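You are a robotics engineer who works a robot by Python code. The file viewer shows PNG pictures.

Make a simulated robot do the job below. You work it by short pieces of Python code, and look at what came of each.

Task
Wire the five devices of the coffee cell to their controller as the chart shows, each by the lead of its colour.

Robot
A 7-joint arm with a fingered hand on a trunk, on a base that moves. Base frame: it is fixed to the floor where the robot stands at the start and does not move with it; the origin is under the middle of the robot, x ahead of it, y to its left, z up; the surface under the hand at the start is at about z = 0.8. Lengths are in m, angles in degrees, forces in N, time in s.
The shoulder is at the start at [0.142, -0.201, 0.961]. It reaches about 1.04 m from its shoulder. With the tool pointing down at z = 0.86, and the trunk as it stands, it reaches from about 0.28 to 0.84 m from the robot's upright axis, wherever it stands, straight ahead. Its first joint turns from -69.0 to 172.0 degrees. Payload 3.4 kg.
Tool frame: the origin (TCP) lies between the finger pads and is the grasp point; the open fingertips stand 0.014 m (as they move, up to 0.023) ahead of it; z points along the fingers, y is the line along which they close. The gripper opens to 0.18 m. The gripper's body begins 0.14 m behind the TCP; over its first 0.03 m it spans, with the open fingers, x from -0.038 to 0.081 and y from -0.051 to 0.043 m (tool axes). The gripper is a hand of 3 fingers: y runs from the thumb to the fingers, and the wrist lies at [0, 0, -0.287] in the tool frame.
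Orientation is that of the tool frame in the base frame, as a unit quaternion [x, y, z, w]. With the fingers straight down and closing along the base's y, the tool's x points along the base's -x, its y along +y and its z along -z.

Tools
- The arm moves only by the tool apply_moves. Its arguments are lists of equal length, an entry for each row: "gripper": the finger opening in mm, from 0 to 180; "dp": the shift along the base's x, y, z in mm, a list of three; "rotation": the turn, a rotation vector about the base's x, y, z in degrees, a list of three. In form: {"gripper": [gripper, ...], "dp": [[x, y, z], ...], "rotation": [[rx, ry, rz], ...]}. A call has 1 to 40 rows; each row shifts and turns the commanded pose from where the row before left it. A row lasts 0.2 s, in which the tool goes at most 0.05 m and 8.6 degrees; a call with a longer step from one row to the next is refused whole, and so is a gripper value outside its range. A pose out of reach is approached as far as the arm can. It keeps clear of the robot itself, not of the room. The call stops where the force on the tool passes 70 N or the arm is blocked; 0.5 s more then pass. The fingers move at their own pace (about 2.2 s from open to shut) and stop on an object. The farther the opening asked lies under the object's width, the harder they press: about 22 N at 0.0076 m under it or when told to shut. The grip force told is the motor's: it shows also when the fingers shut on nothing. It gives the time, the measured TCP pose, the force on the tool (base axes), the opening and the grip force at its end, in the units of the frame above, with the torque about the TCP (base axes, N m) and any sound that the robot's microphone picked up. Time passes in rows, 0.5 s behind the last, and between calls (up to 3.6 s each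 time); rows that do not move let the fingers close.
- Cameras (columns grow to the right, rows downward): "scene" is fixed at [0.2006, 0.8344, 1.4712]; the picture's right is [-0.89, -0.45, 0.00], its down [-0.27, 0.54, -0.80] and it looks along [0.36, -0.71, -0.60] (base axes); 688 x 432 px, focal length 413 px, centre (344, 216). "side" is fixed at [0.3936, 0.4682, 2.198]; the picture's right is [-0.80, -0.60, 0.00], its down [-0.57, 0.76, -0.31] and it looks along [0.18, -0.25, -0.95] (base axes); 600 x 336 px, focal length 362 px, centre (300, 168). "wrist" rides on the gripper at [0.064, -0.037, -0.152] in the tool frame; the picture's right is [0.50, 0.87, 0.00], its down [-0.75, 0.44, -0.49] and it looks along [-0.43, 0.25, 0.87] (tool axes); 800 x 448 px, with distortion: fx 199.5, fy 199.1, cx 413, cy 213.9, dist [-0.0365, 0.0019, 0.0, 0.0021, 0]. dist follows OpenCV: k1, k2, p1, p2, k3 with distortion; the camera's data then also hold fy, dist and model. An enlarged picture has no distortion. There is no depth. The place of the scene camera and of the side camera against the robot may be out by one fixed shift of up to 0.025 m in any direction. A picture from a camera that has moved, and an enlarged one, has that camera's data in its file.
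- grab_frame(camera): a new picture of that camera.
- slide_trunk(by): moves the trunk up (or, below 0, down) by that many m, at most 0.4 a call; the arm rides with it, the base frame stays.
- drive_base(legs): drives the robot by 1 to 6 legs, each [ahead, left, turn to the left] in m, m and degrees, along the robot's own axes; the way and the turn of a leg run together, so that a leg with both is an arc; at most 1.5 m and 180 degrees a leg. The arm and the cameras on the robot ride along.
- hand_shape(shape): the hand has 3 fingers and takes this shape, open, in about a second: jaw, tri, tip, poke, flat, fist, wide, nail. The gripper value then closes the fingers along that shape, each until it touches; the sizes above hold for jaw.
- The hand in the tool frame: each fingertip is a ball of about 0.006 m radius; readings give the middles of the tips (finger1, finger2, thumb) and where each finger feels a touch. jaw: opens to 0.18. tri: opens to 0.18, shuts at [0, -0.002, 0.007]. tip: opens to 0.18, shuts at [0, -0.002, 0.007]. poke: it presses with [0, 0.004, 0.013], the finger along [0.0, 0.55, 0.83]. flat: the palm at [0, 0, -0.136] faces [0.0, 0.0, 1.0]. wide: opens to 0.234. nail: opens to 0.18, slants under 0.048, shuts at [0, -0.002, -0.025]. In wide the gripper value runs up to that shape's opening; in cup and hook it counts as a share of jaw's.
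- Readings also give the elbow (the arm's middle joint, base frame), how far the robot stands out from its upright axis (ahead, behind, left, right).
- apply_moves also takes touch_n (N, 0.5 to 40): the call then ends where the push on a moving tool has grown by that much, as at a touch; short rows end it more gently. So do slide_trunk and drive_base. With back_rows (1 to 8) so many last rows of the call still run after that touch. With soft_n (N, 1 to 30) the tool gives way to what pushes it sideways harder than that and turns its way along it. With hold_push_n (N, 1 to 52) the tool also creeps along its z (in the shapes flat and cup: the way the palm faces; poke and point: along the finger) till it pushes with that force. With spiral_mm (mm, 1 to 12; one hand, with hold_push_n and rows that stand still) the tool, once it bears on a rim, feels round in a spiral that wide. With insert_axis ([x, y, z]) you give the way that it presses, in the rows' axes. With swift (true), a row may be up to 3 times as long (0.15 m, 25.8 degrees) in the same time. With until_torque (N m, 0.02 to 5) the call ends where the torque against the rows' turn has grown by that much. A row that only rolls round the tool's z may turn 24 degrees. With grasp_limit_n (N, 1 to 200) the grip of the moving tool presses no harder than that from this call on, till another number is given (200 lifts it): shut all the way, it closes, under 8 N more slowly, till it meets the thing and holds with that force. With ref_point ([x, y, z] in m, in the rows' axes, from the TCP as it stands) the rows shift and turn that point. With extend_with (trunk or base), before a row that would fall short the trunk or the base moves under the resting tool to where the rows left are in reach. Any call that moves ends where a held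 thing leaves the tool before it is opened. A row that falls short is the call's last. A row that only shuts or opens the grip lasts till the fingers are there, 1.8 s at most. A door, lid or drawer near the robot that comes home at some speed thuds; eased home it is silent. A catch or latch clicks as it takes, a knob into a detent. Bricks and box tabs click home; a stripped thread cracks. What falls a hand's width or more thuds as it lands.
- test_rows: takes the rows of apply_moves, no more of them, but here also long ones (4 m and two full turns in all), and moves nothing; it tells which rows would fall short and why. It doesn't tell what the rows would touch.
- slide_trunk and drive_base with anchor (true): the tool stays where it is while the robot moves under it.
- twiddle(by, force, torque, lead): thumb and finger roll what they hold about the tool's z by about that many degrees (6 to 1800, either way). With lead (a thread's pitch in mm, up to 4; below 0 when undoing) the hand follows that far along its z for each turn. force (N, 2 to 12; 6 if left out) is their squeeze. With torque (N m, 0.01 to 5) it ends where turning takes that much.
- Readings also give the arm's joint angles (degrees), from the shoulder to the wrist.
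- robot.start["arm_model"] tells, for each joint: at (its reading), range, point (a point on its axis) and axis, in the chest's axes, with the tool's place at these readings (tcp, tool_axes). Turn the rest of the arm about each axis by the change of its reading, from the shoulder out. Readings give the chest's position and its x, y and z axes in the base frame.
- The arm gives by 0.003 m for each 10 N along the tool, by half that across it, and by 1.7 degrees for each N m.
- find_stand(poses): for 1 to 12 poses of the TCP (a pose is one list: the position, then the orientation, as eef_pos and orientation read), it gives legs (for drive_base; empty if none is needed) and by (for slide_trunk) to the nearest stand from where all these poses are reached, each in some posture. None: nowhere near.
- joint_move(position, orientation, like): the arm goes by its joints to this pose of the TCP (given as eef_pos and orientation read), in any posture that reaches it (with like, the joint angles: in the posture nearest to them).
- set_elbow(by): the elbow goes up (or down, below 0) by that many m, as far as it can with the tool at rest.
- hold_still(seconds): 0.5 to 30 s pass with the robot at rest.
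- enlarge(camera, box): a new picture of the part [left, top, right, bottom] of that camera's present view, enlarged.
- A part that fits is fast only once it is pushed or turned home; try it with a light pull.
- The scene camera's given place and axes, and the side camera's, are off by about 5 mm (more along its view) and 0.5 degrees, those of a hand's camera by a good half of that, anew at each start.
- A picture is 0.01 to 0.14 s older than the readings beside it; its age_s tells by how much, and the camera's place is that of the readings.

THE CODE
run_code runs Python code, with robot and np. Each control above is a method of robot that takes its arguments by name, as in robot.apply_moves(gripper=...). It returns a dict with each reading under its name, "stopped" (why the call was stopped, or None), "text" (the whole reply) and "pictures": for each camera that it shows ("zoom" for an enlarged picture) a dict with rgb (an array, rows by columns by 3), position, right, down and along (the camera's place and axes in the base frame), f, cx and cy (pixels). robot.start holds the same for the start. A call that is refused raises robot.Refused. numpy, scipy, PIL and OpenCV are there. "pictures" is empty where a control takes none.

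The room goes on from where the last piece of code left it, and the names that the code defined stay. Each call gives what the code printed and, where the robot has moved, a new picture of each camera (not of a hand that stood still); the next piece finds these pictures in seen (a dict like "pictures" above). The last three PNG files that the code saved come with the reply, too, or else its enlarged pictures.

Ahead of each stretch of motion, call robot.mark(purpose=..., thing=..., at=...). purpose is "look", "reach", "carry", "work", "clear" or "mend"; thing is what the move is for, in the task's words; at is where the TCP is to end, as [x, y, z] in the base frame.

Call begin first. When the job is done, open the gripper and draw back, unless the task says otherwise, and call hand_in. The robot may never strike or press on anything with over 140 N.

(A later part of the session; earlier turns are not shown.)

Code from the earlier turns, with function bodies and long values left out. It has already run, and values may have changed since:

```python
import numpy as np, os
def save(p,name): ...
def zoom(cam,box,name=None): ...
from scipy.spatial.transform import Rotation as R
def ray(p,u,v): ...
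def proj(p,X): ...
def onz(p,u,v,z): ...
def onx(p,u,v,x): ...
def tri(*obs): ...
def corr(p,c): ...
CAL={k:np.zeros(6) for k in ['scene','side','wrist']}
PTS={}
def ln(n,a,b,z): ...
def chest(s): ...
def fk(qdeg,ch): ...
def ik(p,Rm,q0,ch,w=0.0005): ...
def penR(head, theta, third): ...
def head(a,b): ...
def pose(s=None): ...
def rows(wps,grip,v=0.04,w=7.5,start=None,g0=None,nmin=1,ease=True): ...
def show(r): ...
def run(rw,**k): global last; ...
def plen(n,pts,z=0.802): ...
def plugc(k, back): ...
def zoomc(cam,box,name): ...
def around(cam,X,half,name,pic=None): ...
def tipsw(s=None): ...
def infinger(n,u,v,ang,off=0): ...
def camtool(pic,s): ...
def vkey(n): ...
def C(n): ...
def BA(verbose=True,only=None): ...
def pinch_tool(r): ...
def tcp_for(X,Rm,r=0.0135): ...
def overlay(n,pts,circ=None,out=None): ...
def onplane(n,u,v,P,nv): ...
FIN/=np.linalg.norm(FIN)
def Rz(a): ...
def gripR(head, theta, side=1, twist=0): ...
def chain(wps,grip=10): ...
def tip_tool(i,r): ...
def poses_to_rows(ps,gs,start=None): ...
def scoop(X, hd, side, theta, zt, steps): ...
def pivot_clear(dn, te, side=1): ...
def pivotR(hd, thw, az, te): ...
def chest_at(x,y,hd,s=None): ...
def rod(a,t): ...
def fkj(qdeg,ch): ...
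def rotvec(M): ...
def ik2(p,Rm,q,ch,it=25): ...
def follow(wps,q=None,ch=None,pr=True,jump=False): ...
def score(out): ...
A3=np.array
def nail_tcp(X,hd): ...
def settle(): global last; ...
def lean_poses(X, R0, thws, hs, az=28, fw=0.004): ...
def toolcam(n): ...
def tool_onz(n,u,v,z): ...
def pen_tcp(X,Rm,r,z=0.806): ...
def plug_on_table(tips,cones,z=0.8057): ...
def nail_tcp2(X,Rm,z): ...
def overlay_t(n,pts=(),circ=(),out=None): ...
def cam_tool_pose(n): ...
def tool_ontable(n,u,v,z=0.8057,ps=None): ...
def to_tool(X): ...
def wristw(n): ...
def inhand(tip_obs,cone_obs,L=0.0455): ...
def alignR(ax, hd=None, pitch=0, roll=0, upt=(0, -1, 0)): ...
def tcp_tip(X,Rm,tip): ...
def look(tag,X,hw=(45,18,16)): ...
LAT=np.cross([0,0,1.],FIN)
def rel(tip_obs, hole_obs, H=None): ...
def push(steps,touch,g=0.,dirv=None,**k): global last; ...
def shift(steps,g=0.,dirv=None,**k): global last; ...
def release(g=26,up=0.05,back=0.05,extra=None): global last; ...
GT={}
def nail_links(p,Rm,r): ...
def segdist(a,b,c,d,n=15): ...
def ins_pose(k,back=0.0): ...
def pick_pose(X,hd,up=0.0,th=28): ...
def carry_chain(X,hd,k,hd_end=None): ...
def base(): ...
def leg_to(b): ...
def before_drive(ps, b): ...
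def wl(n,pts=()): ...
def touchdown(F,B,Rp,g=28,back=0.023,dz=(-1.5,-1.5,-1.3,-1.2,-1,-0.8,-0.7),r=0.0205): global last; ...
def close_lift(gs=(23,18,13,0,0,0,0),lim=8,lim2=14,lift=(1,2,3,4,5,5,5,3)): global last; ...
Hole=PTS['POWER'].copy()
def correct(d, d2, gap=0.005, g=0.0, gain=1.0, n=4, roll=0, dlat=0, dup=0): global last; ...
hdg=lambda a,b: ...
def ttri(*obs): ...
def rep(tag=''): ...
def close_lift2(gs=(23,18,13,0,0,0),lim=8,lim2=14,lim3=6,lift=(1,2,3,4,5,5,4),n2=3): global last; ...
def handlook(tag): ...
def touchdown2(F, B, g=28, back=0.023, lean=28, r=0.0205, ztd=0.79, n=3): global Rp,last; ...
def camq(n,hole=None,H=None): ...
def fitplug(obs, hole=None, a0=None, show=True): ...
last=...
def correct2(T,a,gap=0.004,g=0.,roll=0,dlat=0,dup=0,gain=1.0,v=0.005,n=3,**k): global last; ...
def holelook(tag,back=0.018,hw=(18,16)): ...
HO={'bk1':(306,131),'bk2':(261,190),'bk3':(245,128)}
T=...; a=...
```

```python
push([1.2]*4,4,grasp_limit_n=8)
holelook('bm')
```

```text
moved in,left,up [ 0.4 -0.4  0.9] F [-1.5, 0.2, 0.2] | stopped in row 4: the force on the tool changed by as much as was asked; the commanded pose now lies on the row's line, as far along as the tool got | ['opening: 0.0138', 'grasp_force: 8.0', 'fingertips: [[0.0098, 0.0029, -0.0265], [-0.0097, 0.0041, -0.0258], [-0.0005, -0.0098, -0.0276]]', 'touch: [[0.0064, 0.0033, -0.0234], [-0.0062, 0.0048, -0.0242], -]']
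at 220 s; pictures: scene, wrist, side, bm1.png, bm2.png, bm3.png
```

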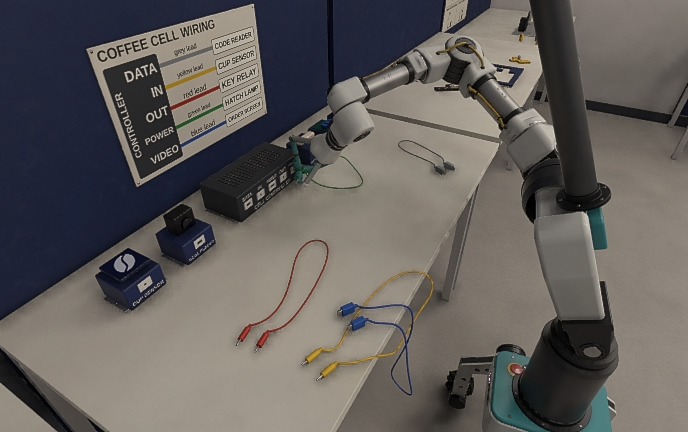

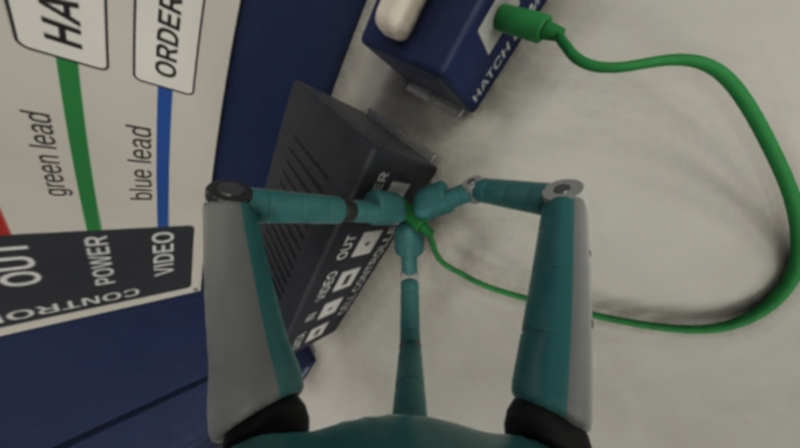

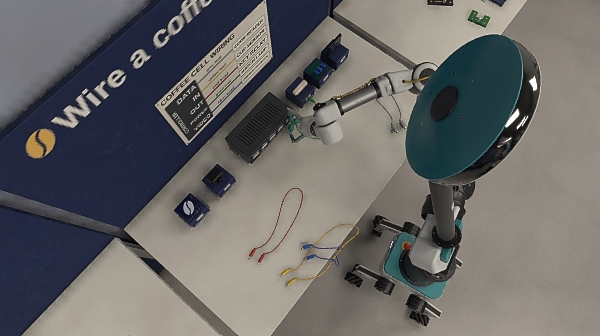

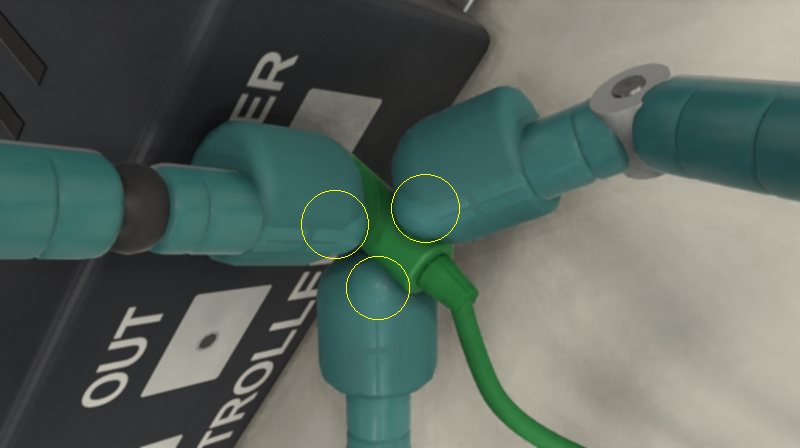

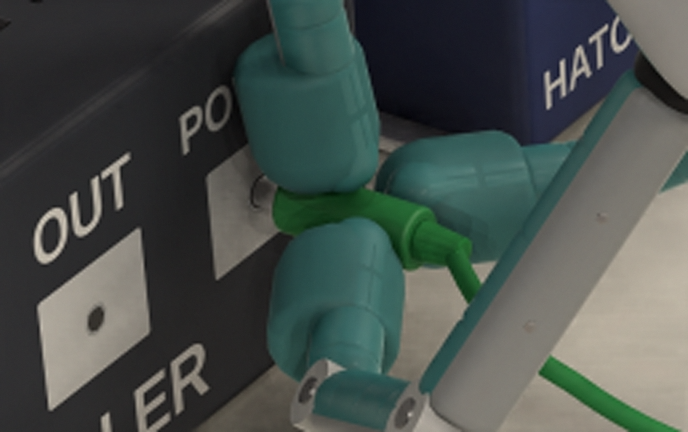

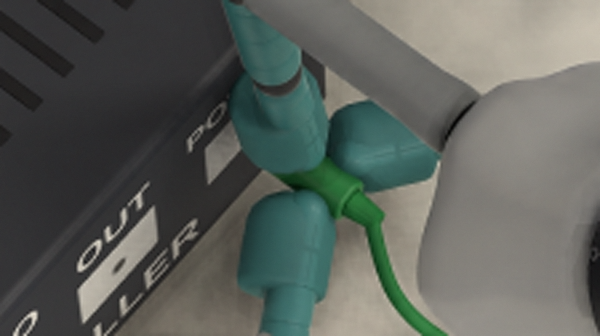

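```python
push([1.0,1.0,1.2,1.5,1.5,1.5,1.5,1.5,1.5],18,grasp_limit_n=18)
holelook('bn')
```

```text
moved in,left,up [ 9.5 -0.3  1.2] F [-9.7, 0.8, 1.0] | None | ['opening: 0.0127', 'grasp_force: 17.8', 'fingertips: [[0.0101, 0.0039, -0.0267], [-0.0105, 0.0058, -0.0273], [0.0004, -0.0056, -0.031]]', 'touch: [[0.0047, 0.0047, -0.0226], [-0.0047, 0.0054, -0.0235], [0.0006, -0.0052, -0.024]]', 'heard: snap']
at 224 s; pictures: scene, wrist, side, bn1.png, bn2.png, bn3.png
```

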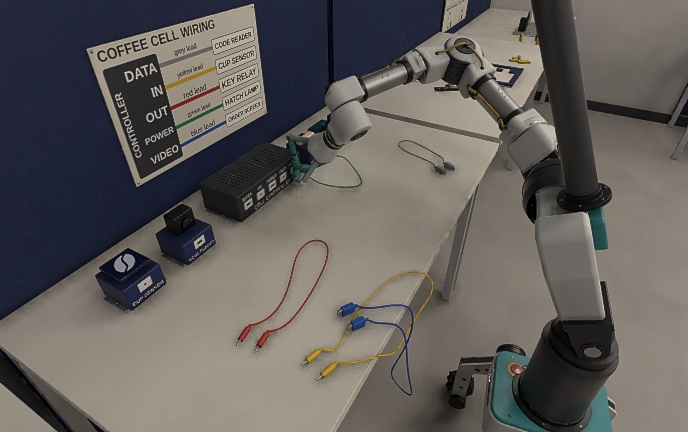

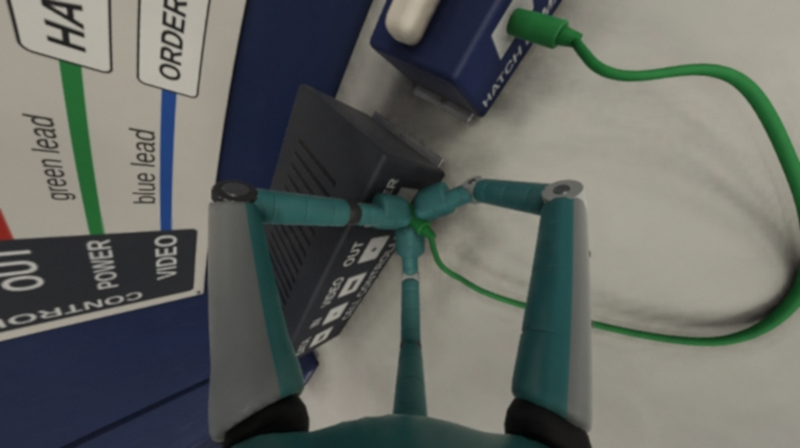

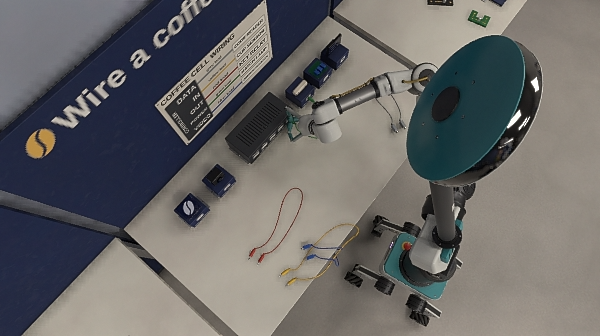

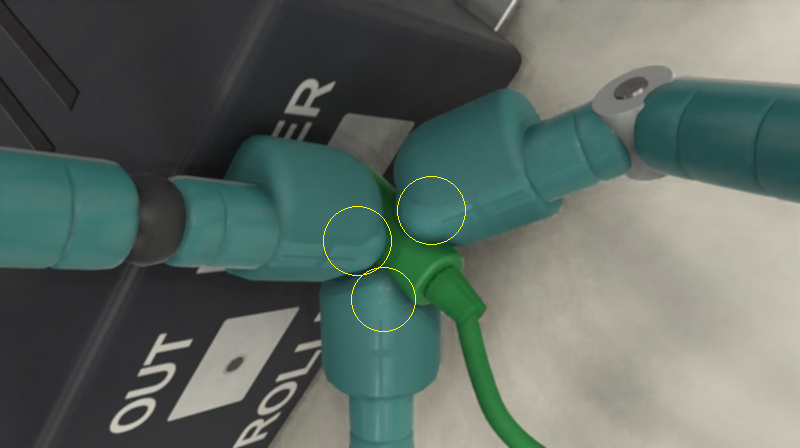

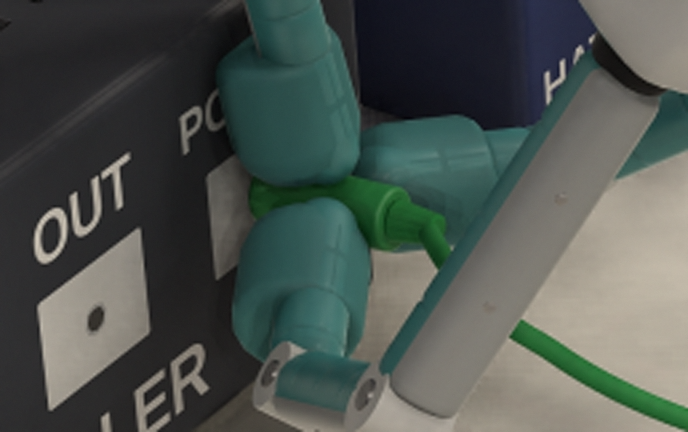

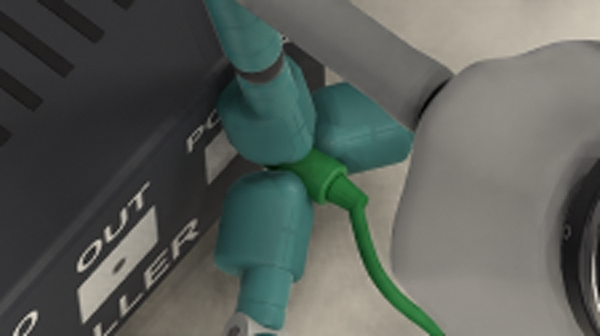

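```python
shift([-2.5,-2.5,-2.2,0,0])
zoomc('wrist',[305,262,385,352],'bo1')
around('scene',PTS['VIDEO'],14,'bo2'); around('scene',PTS['DATA'],14,'bo3')
```

```text
moved in,left,up [-3.5  0.4 -1.3] F [3.9, 1.3, 1.1] [2.89, 1.3, 2.18] | None | ['grasp_force: 18.1', 'fingertips: [[0.0097, 0.0025, -0.0262], [-0.0105, 0.0041, -0.0274], [0.0006, -0.0082, -0.0306]]', 'touch: [[0.0045, 0.0038, -0.0229], [-0.005, 0.0046, -0.0248], [0.0003, -0.0065, -0.0232]]']
at 225 s; pictures: scene, wrist, side, bo1.png, bo2.png, bo3.png
```

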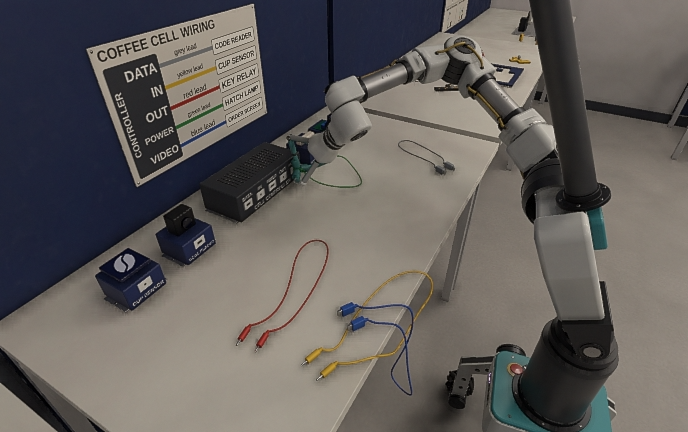

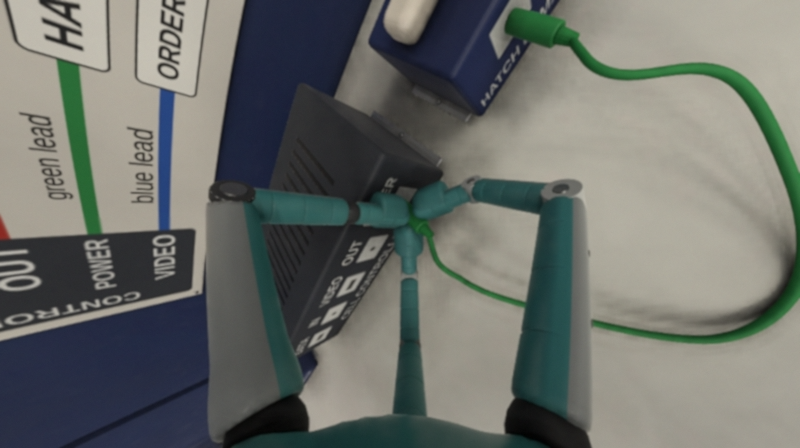

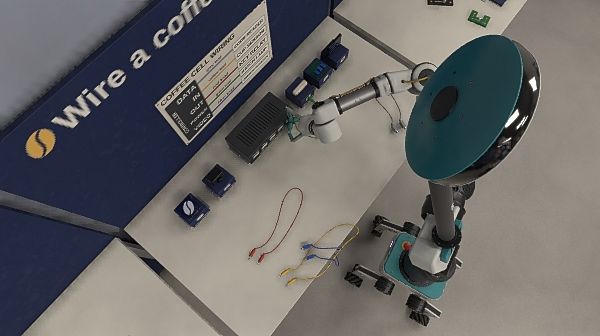

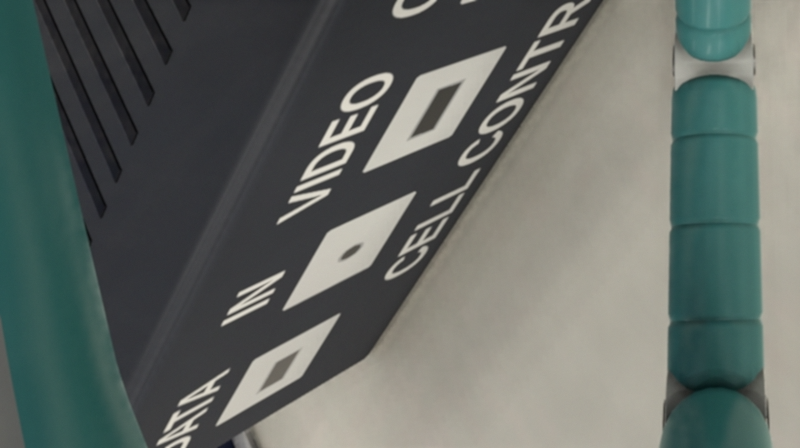

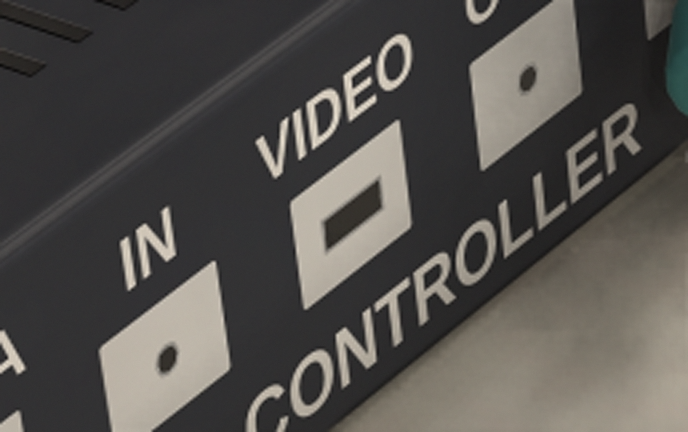

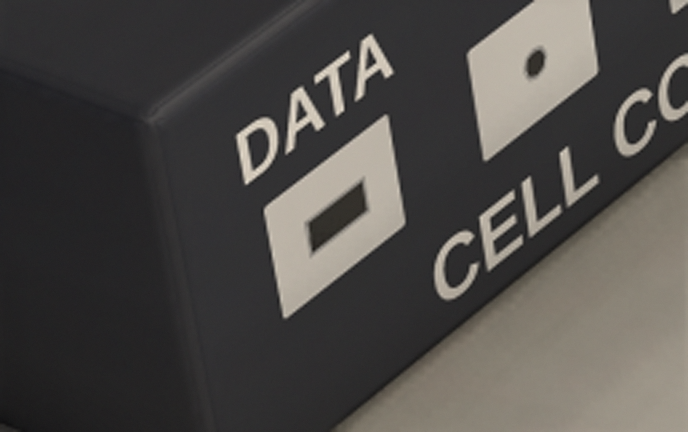

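```python
import cv2
from PIL import Image, ImageDraw
def ortho(cam,name,x0=0.28,x1=0.86,y0=-0.48,y1=0.60,z=0.802,s=1000,pts=(),pic=None):
    pic=pic or robot.grab_frame(camera=cam)['pictures'][cam]; q=corr(pic,CAL[cam])
    ys=np.arange(y1,y0,-1/s); xs=np.arange(x1,x0,-1/s); Y,X=np.meshgrid(ys,xs)
    D=np.stack([X,Y,np.full_like(X,z)],-1)-q['position']; dz=D@q['along']
    u=(q['cx']+q['f']*(D@q['right'])/dz).astype(np.float32); v=(q['cy']+q['f']*(D@q['down'])/dz).astype(np.float32)
    im=Image.fromarray(cv2.remap(pic['rgb'],u-0.5,v-0.5,cv2.INTER_CUBIC)); d=ImageDraw.Draw(im)
    for x in np.arange(np.ceil(x0*10)/10,x1,0.1): d.line([(0,(x1-x)*s),(im.width,(x1-x)*s)],fill=(0,160,160)); d.text((2,(x1-x)*s),'%.1f'%x,fill=(255,255,0))
    for y in np.arange(np.ceil(y0*10)/10,y1,0.1): d.line([((y1-y)*s,0),((y1-y)*s,im.height)],fill=(0,160,160)); d.text(((y1-y)*s+2,2),'%.1f'%y,fill=(255,255,0))
    for p in pts: a,b=(y1-p[1])*s,(x1-p[0])*s; d.ellipse([a-3,b-3,a+3,b+3],outline=(255,0,255))
    im.save(name+'.png')
ortho('scene','o1'); ortho('side','o2')
print(GT)
```

```text
{'G1': (array([ 0.4049, -0.2525,  0.8075]), array([ 0.4449, -0.269 ,  0.8089])), 'G2': (array([ 0.3874, -0.2881,  0.8092]), array([ 0.4271, -0.305 ,  0.8091]))}
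at 225 s; pictures: o1.png, o2.png
```

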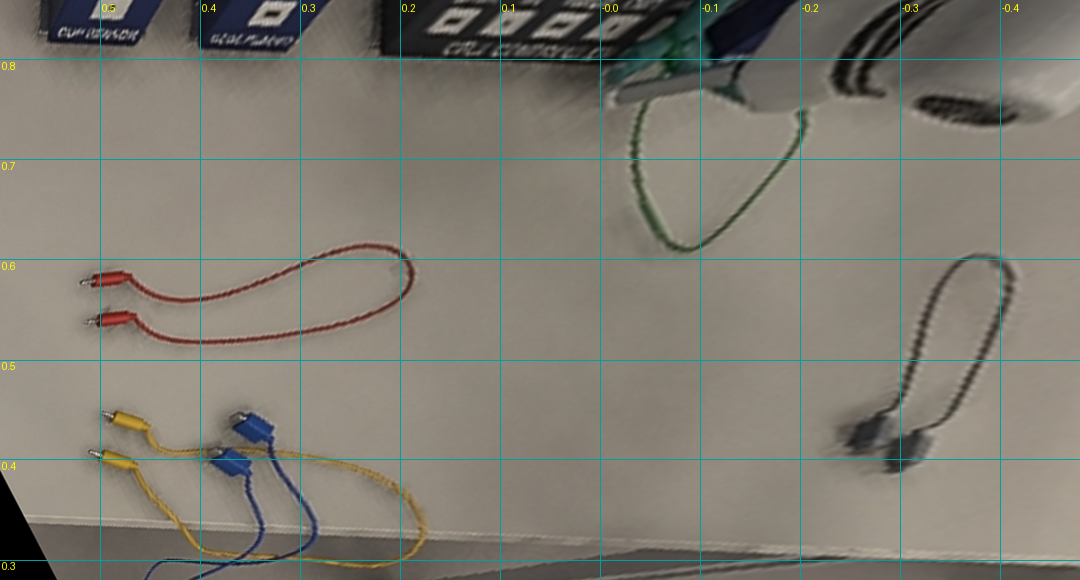

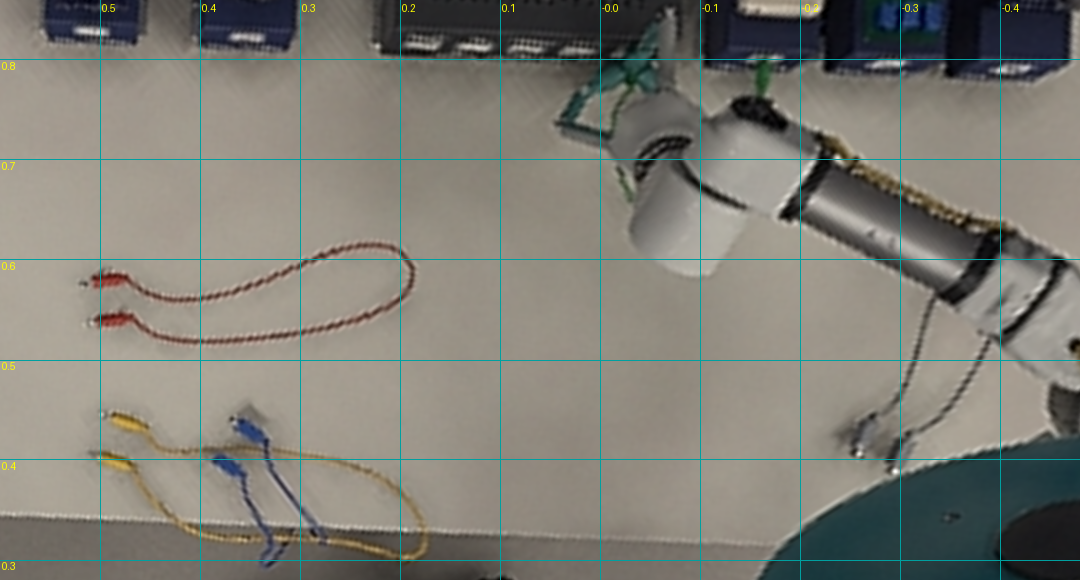

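```python
def rad(g): return 0.0211+0.00058*(g-28)
def ftip(g,i): a=np.radians([30,150,270][i]); r=rad(g); return A3([r*np.cos(a),r*np.sin(a),-0.0246])
def vec(hd): h=np.radians(hd); return A3([np.cos(h),np.sin(h),0]),A3([-np.sin(h),np.cos(h),0])
Tg,Cg=GT['G1']; hdG=hdg(Tg,Cg); fG,lG=vec(hdG); print(hdG)
Fg=Tg-fG*0.0095
Rt=penR(hdG+22,28,'thumb')
X2=Fg-fG*0.021+lG*0.012; X2[2]=0.8165
pt=X2-Rt@ftip(36,1); print(pt)
p,Rm=pose()
extra=[(A3([0.62,-0.07,0.885]),penR(45,36,'thumb')),(A3([0.52,-0.16,0.885]),penR(110,30,'thumb')),(pt+[0.015,0.015,0.05],penR(hdG+10,28,'thumb')),(pt+[0,0,0.018],Rt)]
t=robot.test_rows(**chain([(p-FIN*0.05+[0,0,0.05],Rm)]+extra+[(pt,Rt),(pt-lG*0.02,Rt),pick_pose(Fg-fG*0.027-lG*0.014,hdG)],36))['text'];print(t)
if 'every row' in t:
    robot.mark(purpose='clear',thing='green plug in POWER',at=list(p-FIN*0.05+[0,0,0.05]))
    rw=dict(gripper=[20.,28.],dp=[list(FIN*1.5),list(-FIN*2)],rotation=[[0,0,0]]*2)
    p1=p-FIN*0.0005
    r2=rows([(p1-FIN*0.014+[0,0,0.012],Rm),(p1-FIN*0.045+[0,0,0.04],Rm)],28,v=0.02,start=(p1,Rm),ease=False)
    last=robot.apply_moves(**{k:rw[k]+r2[k] for k in rw},grasp_limit_n=200); rep()
    robot.mark(purpose='reach',thing='grey lead, first plug',at=list(pt))
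    last=robot.apply_moves(**rows(extra,36,v=0.035,w=8)); rep()
    zoomc('wrist',[315,130,515,270],'bp1'); overlay_t('bp1',to_tool([Tg,Cg,GT['G2'][0],GT['G2'][1]]),[(t,.0044) for t in last['fingertips']])
    around('scene',Hole-FIN*0.018,18,'bp2'); around('scene',Fg,20,'bp3')
```

```text
157.60103154922078
[ 0.4058 -0.2528  0.8008]
every row is in reach
fingertips at the last pose, as now bent (base frame): [[0.442, -0.243, 0.812], [0.436, -0.262, 0.813], [0.431, -0.249, 0.821]]
 None [0.7467, -0.0184, 0.8646] [0.5, -0.4, 0.0] ['clock: 227.1', 'opening: 0.0281', 'grasp_force: 0.1', 'fingertips: [[0.0175, 0.0105, -0.0251], [-0.0168, 0.0094, -0.0239], [0.0004, -0.0196, -0.0253]]']
 None [0.4047, -0.2517, 0.819] [0.0, -0.3, 0.3] ['clock: 233.0', 'opening: 0.0362', 'grasp_force: 0.1', 'fingertips: [[0.0207, 0.0117, -0.0244], [-0.0213, 0.012, -0.0251], [0.0001, -0.0228, -0.0254]]']
at 233 s; pictures: scene, wrist, side, bp1.png, bp2.png, bp3.png
```

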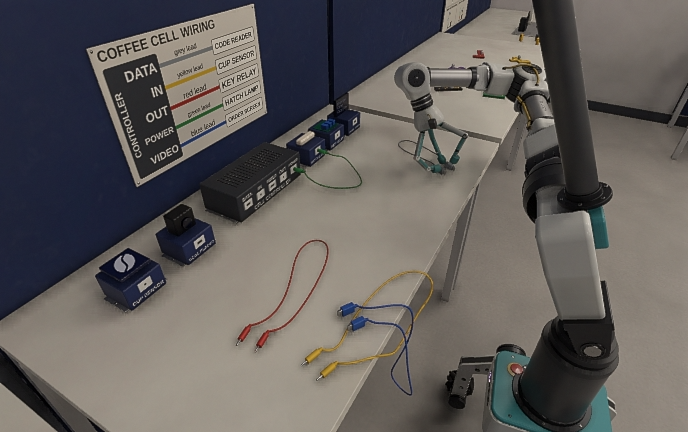

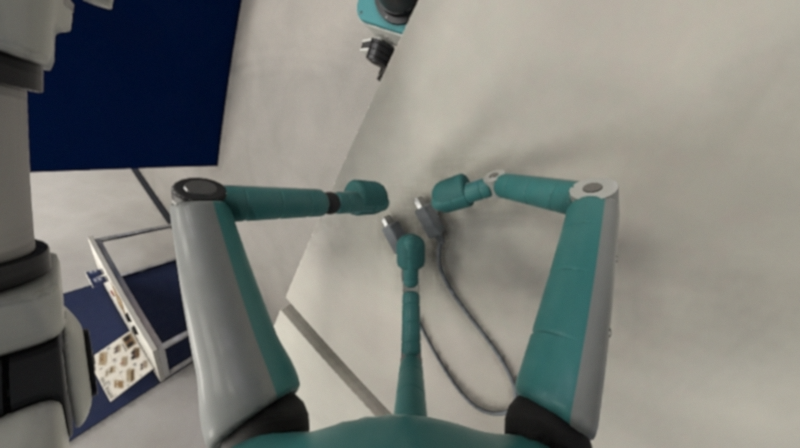

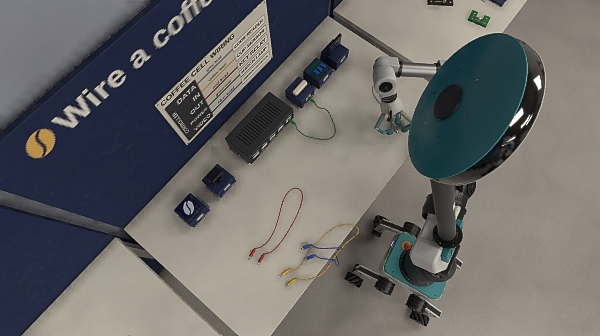

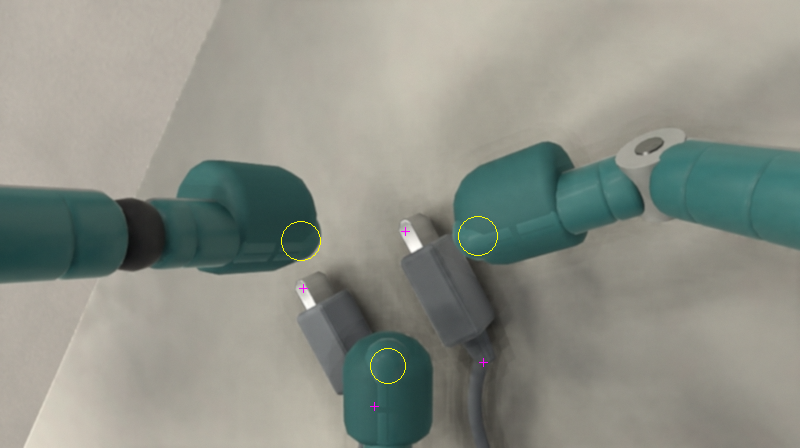

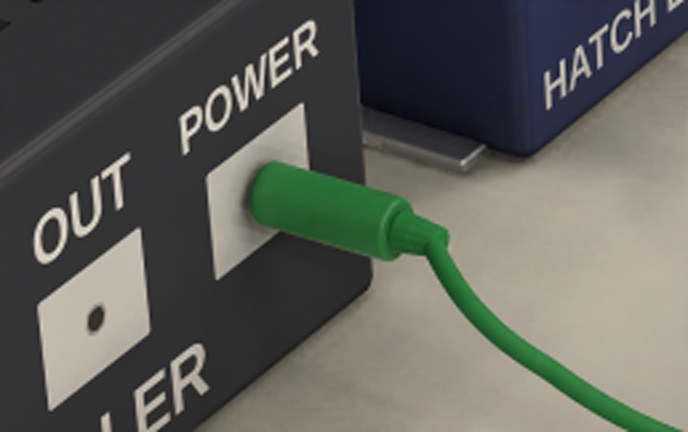

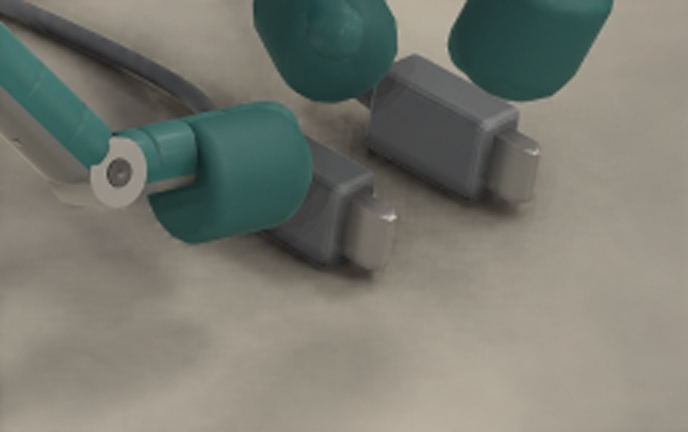

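```python
c=np.array([tool_ontable('bp1',u,v,0.818) for u,v in [(401,263),(424,250),(447,346),(472,330)]]); print(c)
Fa=(c[0]+c[1])/2; Ra=(c[2]+c[3])/2; print(Fa,Ra,np.linalg.norm(Fa-Ra),np.linalg.norm(c[0]-c[1]),hdg(Fa,Ra))
print('vs map front',((Fa-Fg)@fG*1000).round(1),((Fa-Fg)@lG*1000).round(1))
c2=np.array([tool_ontable('bp1',u,v,0.818) for u,v in [(298,318),(320,306)]]); print(((c2.mean(0)-Fa)@lG*1000).round(1))
print(ttri(('bp1',406,225),('bp3',388,210)))
print([( ((x-Fa)@fG*1000).round(1),((x-Fa)@lG*1000).round(1),round(x[2],4)) for x in tipsw()])
```

```text
[[ 0.4113 -0.2563  0.818 ]
 [ 0.4146 -0.2491  0.818 ]
 [ 0.4346 -0.2674  0.818 ]
 [ 0.4374 -0.2589  0.818 ]]
[ 0.4129 -0.2527  0.818 ] [ 0.436  -0.2631  0.818 ] 0.025341940604483117 0.007915933403343236 155.74726044513037
vs map front 2.0 -2.8
38.9
tool [3.9 2.  2.2] radial 4.4 [0.8, 0.8] world [ 0.4055 -0.2478  0.8161]
[ 0.4055 -0.2478  0.8161]
[(np.float64(-4.6), np.float64(-25.1), np.float64(0.8351)), (np.float64(-20.8), np.float64(13.6), np.float64(0.8354)), (np.float64(15.5), np.float64(5.2), np.float64(0.8522))]
at 233 s; pictures: none, as the robot has not moved
```

```python
p,Rm=pose()
robot.mark(purpose='work',thing='grey plug, tip it flat',at=list(p-lG*0.018+[0,0,-0.0185]))
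wps=[(p-lG*0.002+[0,0,-0.012],Rm),(p-lG*0.0035+[0,0,-0.0185],Rm),(p-lG*0.019+[0,0,-0.0185],Rm)]
last=robot.apply_moves(**rows(wps,36,v=0.006)); rep()
zoomc('wrist',[335,145,495,275],'bq1'); around('scene',Fg,20,'bq2')
```

```text
None [0.4115, -0.2347, 0.8019] [-0.6, -0.3, 0.0] ['clock: 235.1', 'opening: 0.0361', 'grasp_force: 0.1', 'fingertips: [[0.0207, 0.0117, -0.0244], [-0.0213, 0.012, -0.0251], [0.0001, -0.0228, -0.0254]]']
at 235 s; pictures: scene, wrist, side, bq1.png, bq2.png
```

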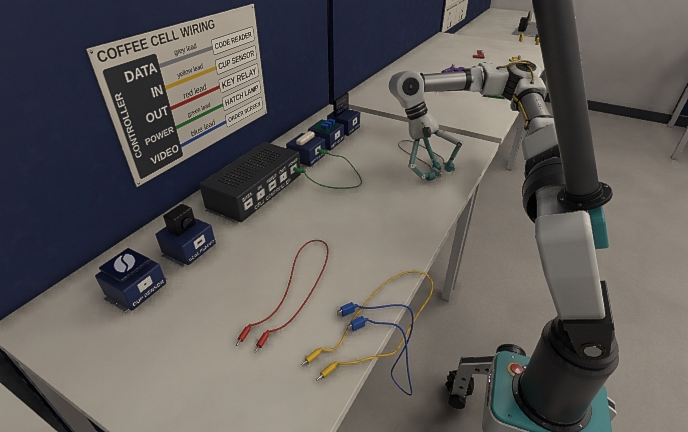

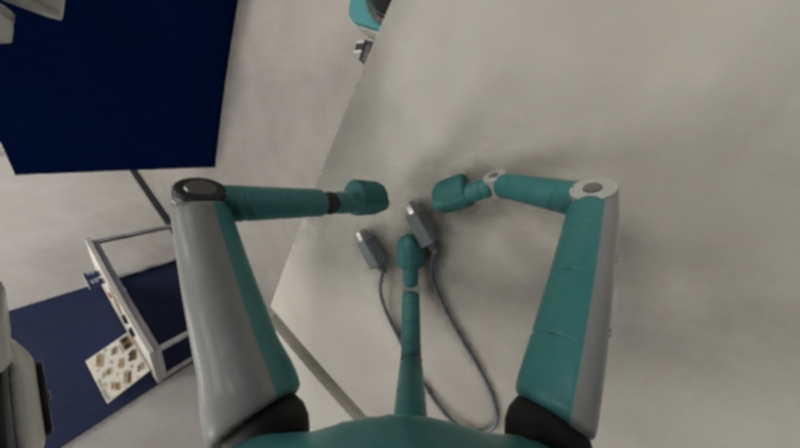

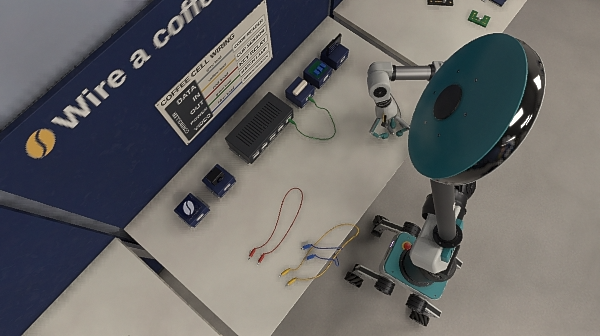

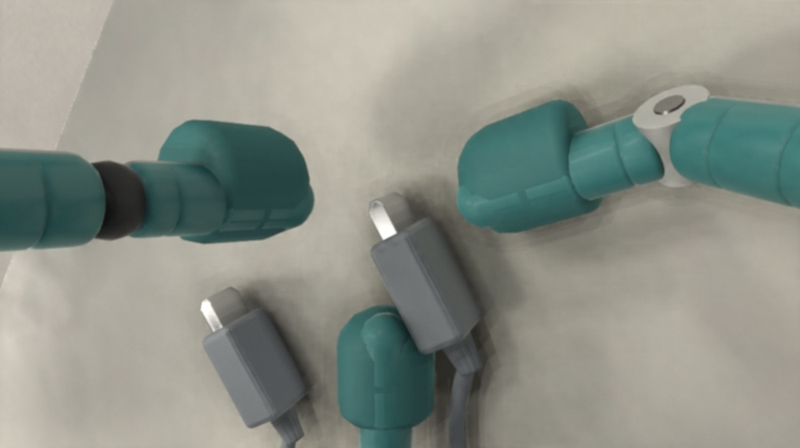

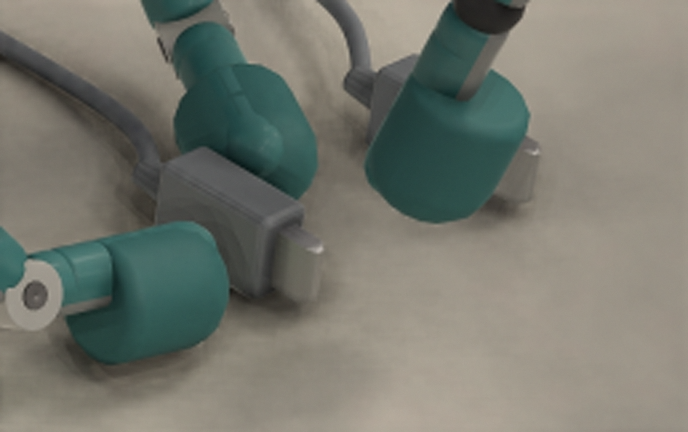

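```python
p,Rm=pose()
steps=[lG*1.0+[0,0,-2.5],lG*0.5+[0,0,-3.5],-lG*2.0+[0,0,0],-lG*3+[0,0,1.7],-lG*3.5+[0,0,2.0],-lG*3.5+[0,0,2.0],-lG*2.5+[0,0,1.3]]
last=robot.apply_moves(gripper=[36.]*len(steps),dp=[list(s) for s in steps],rotation=[[0,0,0]]*len(steps)); rep()
zoomc('wrist',[335,145,495,275],'br1'); around('scene',Fg-lG*0.02,20,'br2')
```

```text
None [0.4172, -0.222, 0.8013] [-0.3, -0.3, 0.2] ['clock: 236.9', 'opening: 0.0361', 'grasp_force: 0.0', 'fingertips: [[0.0207, 0.0117, -0.0244], [-0.0213, 0.012, -0.0251], [0.0001, -0.0228, -0.0254]]']
at 237 s; pictures: scene, wrist, side, br1.png, br2.png
```

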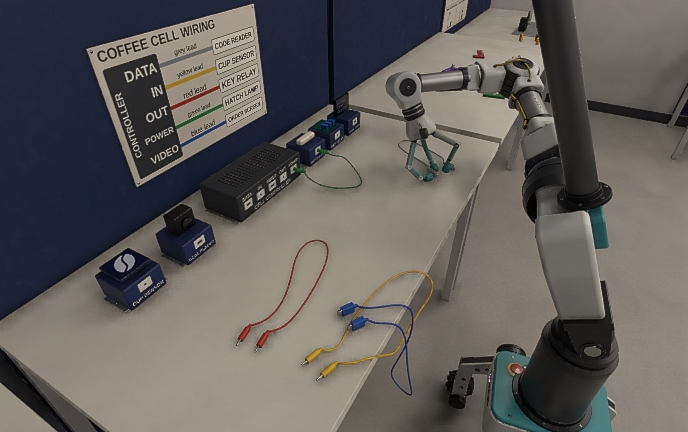

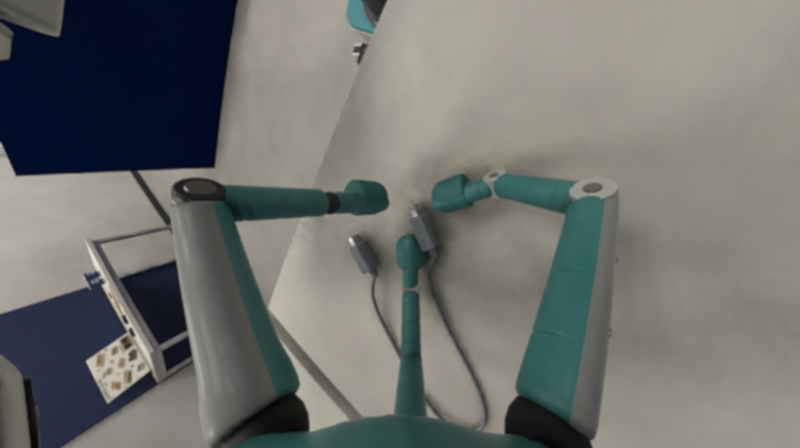

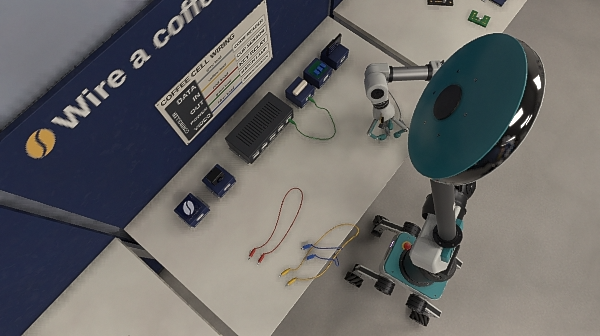

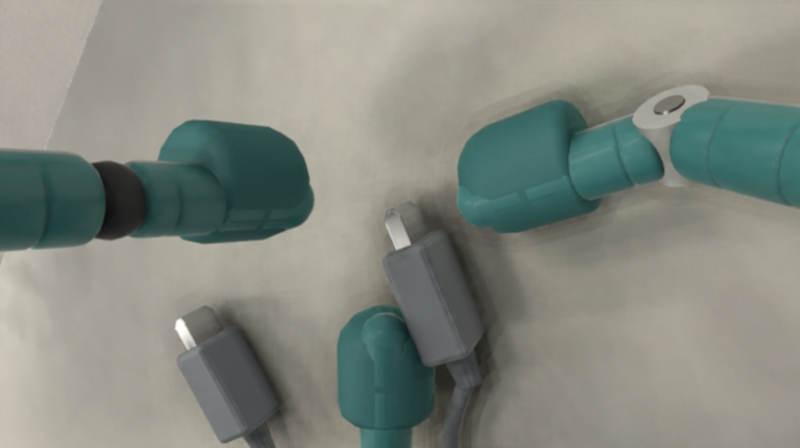

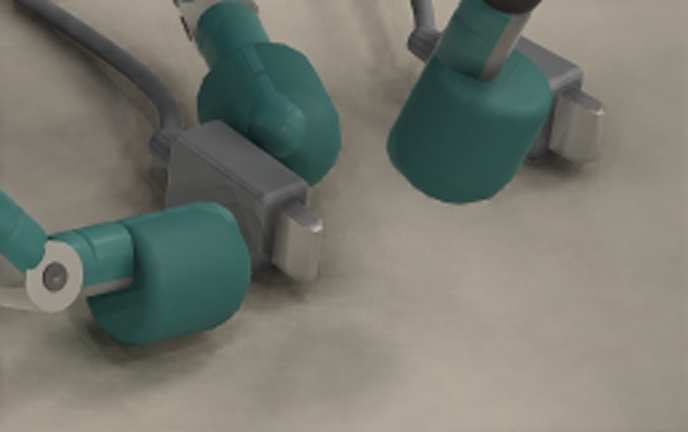

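```python
c=np.array([tool_ontable('br1',u,v,0.818) for u,v in [(383,262),(407,250),(424,366),(449,358)]])
Fa=(c[0]+c[1])/2; Ra=(c[2]+c[3])/2; hdG=hdg(Fa,Ra); fG,lG=vec(hdG); print(Fa,Ra,np.linalg.norm(Fa-Ra),hdG)
c2=np.array([tool_ontable('br1',u,v,0.818) for u,v in [(177,360),(195,348)]]); print('G2 front',((c2.mean(0)-Fa)@fG*1000).round(1),((c2.mean(0)-Fa)@lG*1000).round(1))
LOW1=A3([0.0063,0.0074,0.0052]); LOW2=LOW1*[-1,1,1]
def rad(g): return 0.0208+0.00045*(g-28) if g>=28 else 0.0208+0.00055*(g-28)
Rt=penR(hdG+14,28,'thumb')
Xp=(Fa+Ra)/2-lG*0.002-fG*0.001; Xp[2]=0.818
pt=Xp-Rt@(ftip(28,0)+LOW1); p,Rm=pose(); print((pt-p)*1000)
print('f2 low',[(((pt+Rt@(ftip(28,1)+LOW2))-Fa)@v*1000).round(1) for v in (fG,lG)])
mid=(p+pt)/2; 
wps=[(p+lG*0.002+[0,0,0.011],Rm),(pt+[0,0,0.005],Rt)]
robot.mark(purpose='work',thing='grey plug, roll it flat',at=list(pt-lG*0.028+[0,0,-0.008]))
last=robot.apply_moves(**rows(wps,28,v=0.008,w=5,g0=36)); rep()
last=robot.apply_moves(gripper=[28.]*8,dp=[[0,0,-1.]]*8,rotation=[[0,0,0]]*8,touch_n=1.5); rep()
zoomc('wrist',[335,145,495,275],'bs1'); around('scene',Xp,20,'bs2')
```

```text
[ 0.4296 -0.2242  0.818 ] [ 0.4513 -0.2388  0.818 ] 0.026105208725337663 146.04604618088456
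G2 front -7.5 71.9
[ -6.4097 -22.7496   7.9274]
f2 low [np.float64(-25.8), np.float64(45.2)]
 None [0.4097, -0.246, 0.8141] [1.1, -0.1, 0.1] ['clock: 239.0', 'opening: 0.0272', 'grasp_force: 0.0', 'fingertips: [[0.0165, 0.0111, -0.024], [-0.0168, 0.0101, -0.0248], [0.0, -0.0197, -0.0248]]']
 stopped in row 8: the force on the tool changed by as much as was asked; the commanded pose now lies on the row's line, as far along as the tool got [0.4104, -0.245, 0.8083] [0.6, 0.3, 1.9] ['clock: 241.4', 'opening: 0.0277', 'grasp_force: 0.0', 'fingertips: [[0.0181, 0.0103, -0.026], [-0.0168, 0.0101, -0.0248], [0.0, -0.0197, -0.0248]]', 'touch: [[0.0233, 0.0174, -0.0194], -, -]']
at 241 s; pictures: scene, wrist, side, bs1.png, bs2.png
```

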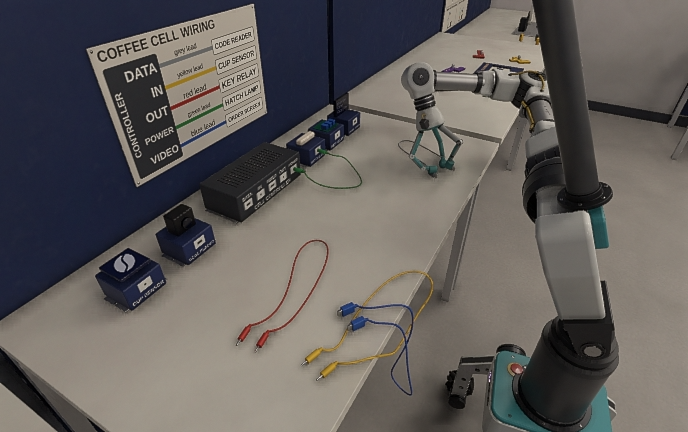

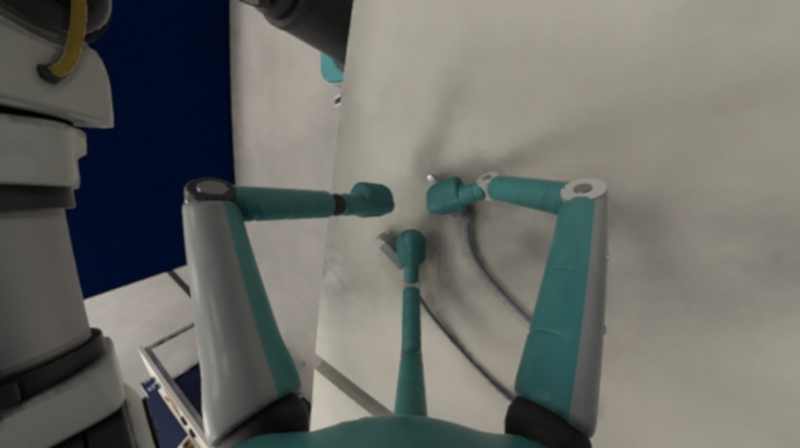

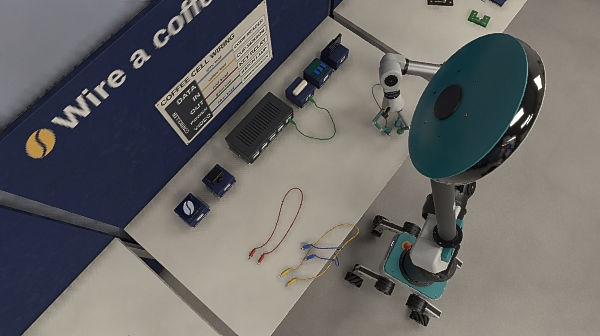

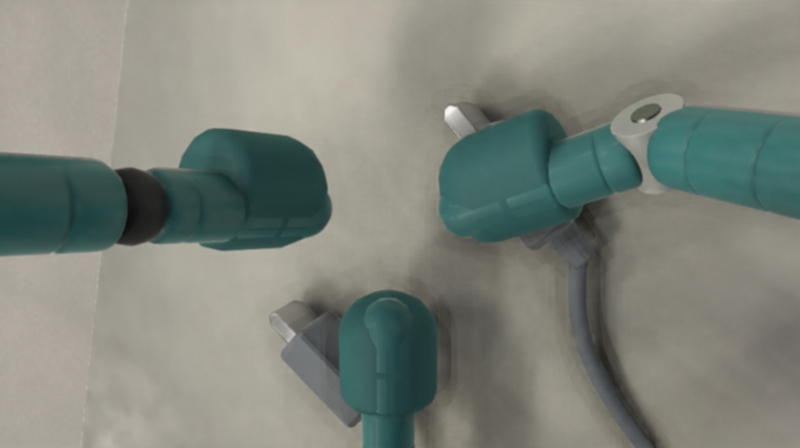

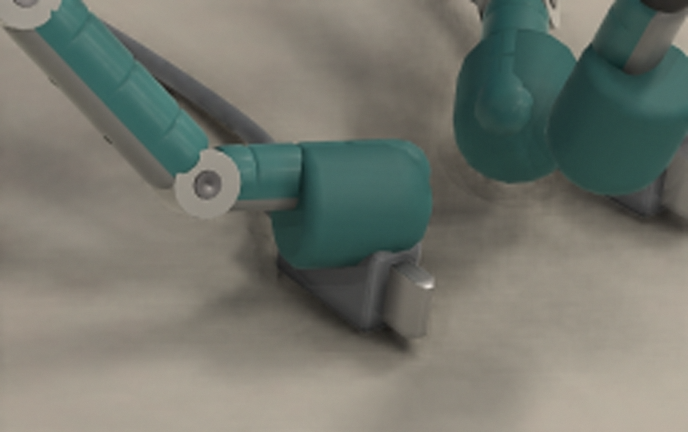

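```python
def rollover(dirv,g=28,lat=(0,2.5,5.5,9,12.5,16,20,23.5,26.5),hz=(0,0.2,0.5,0.7,0.6,0,-1.8,-4.2,-6.5)):
    global last
    dp=[list(dirv*(lat[i+1]-lat[i])+A3([0,0,hz[i+1]-hz[i]])) for i in range(len(lat)-1)]
    last=robot.apply_moves(gripper=[float(g)]*len(dp),dp=dp,rotation=[[0,0,0]]*len(dp)); rep()
rollover(-lG)
zoomc('wrist',[335,145,495,275],'bt1'); around('scene',Xp-lG*0.014,20,'bt2')
```

```text
None [0.4243, -0.2229, 0.8018] [0.1, 0.4, 0.5] ['clock: 243.7', 'opening: 0.0276', 'grasp_force: 0.0', 'fingertips: [[0.0188, 0.0117, -0.024], [-0.0168, 0.0101, -0.0248], [0.0, -0.0197, -0.0248]]']
at 244 s; pictures: scene, wrist, side, bt1.png, bt2.png
```

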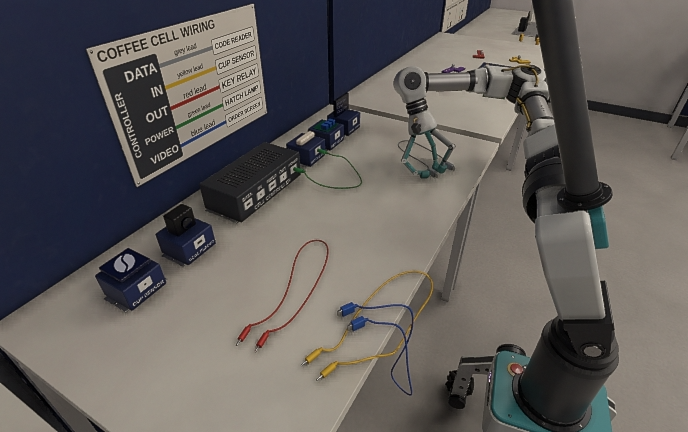

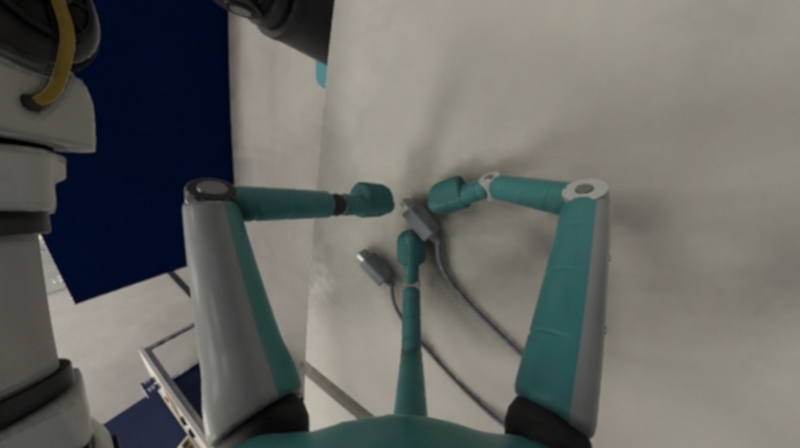

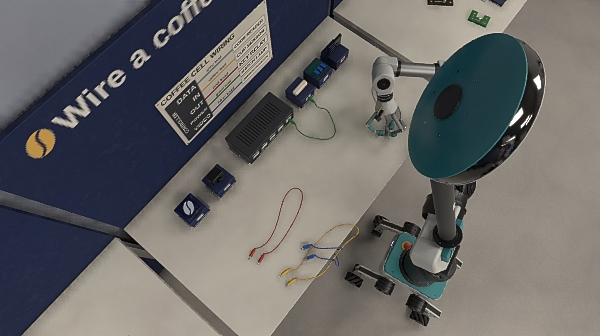

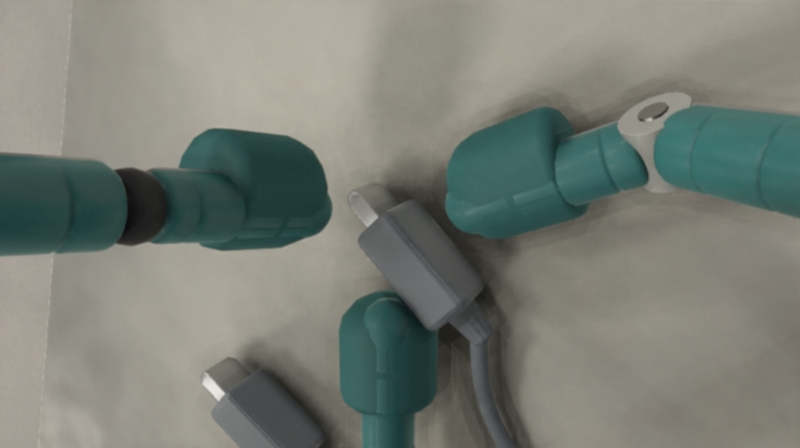

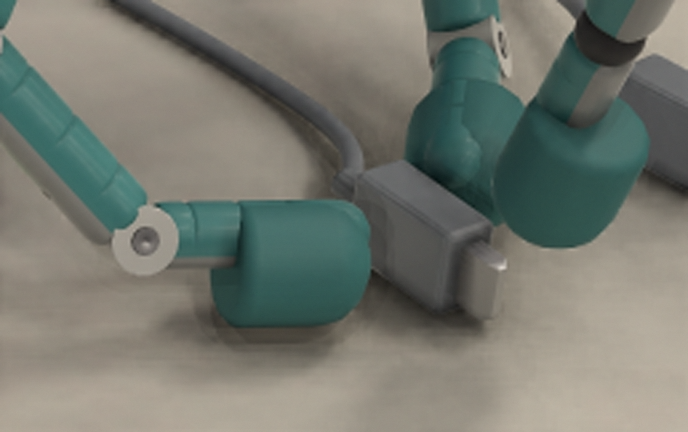

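```python
c=np.array([tool_ontable('bt1',u,v,0.818) for u,v in [(358,240),(380,218),(431,331),(456,309)]])
Fb=(c[0]+c[1])/2; Rb=(c[2]+c[3])/2; print(Fb,Rb,np.linalg.norm(Fb-Rb),hdg(Fb,Rb),'moved',[((Fb-Fa)@v*1000).round(1) for v in (fG,lG)],[((Rb-Ra)@v*1000).round(1) for v in (fG,lG)])
zoomc('wrist',[330,170,590,448],'bu1'); around('scene',A3([0.5,-0.3,0.8]),48,'bu2'); around('scene',A3([0.40,0.35,0.8]),30,'bu3')
```

```text
[ 0.4275 -0.2253  0.818 ] [ 0.4497 -0.2399  0.818 ] 0.026601895614629383 146.6758733474166 moved [np.float64(1.2), np.float64(2.1)] [np.float64(0.7), np.float64(1.9)]
at 244 s; pictures: bu1.png, bu2.png, bu3.png
```

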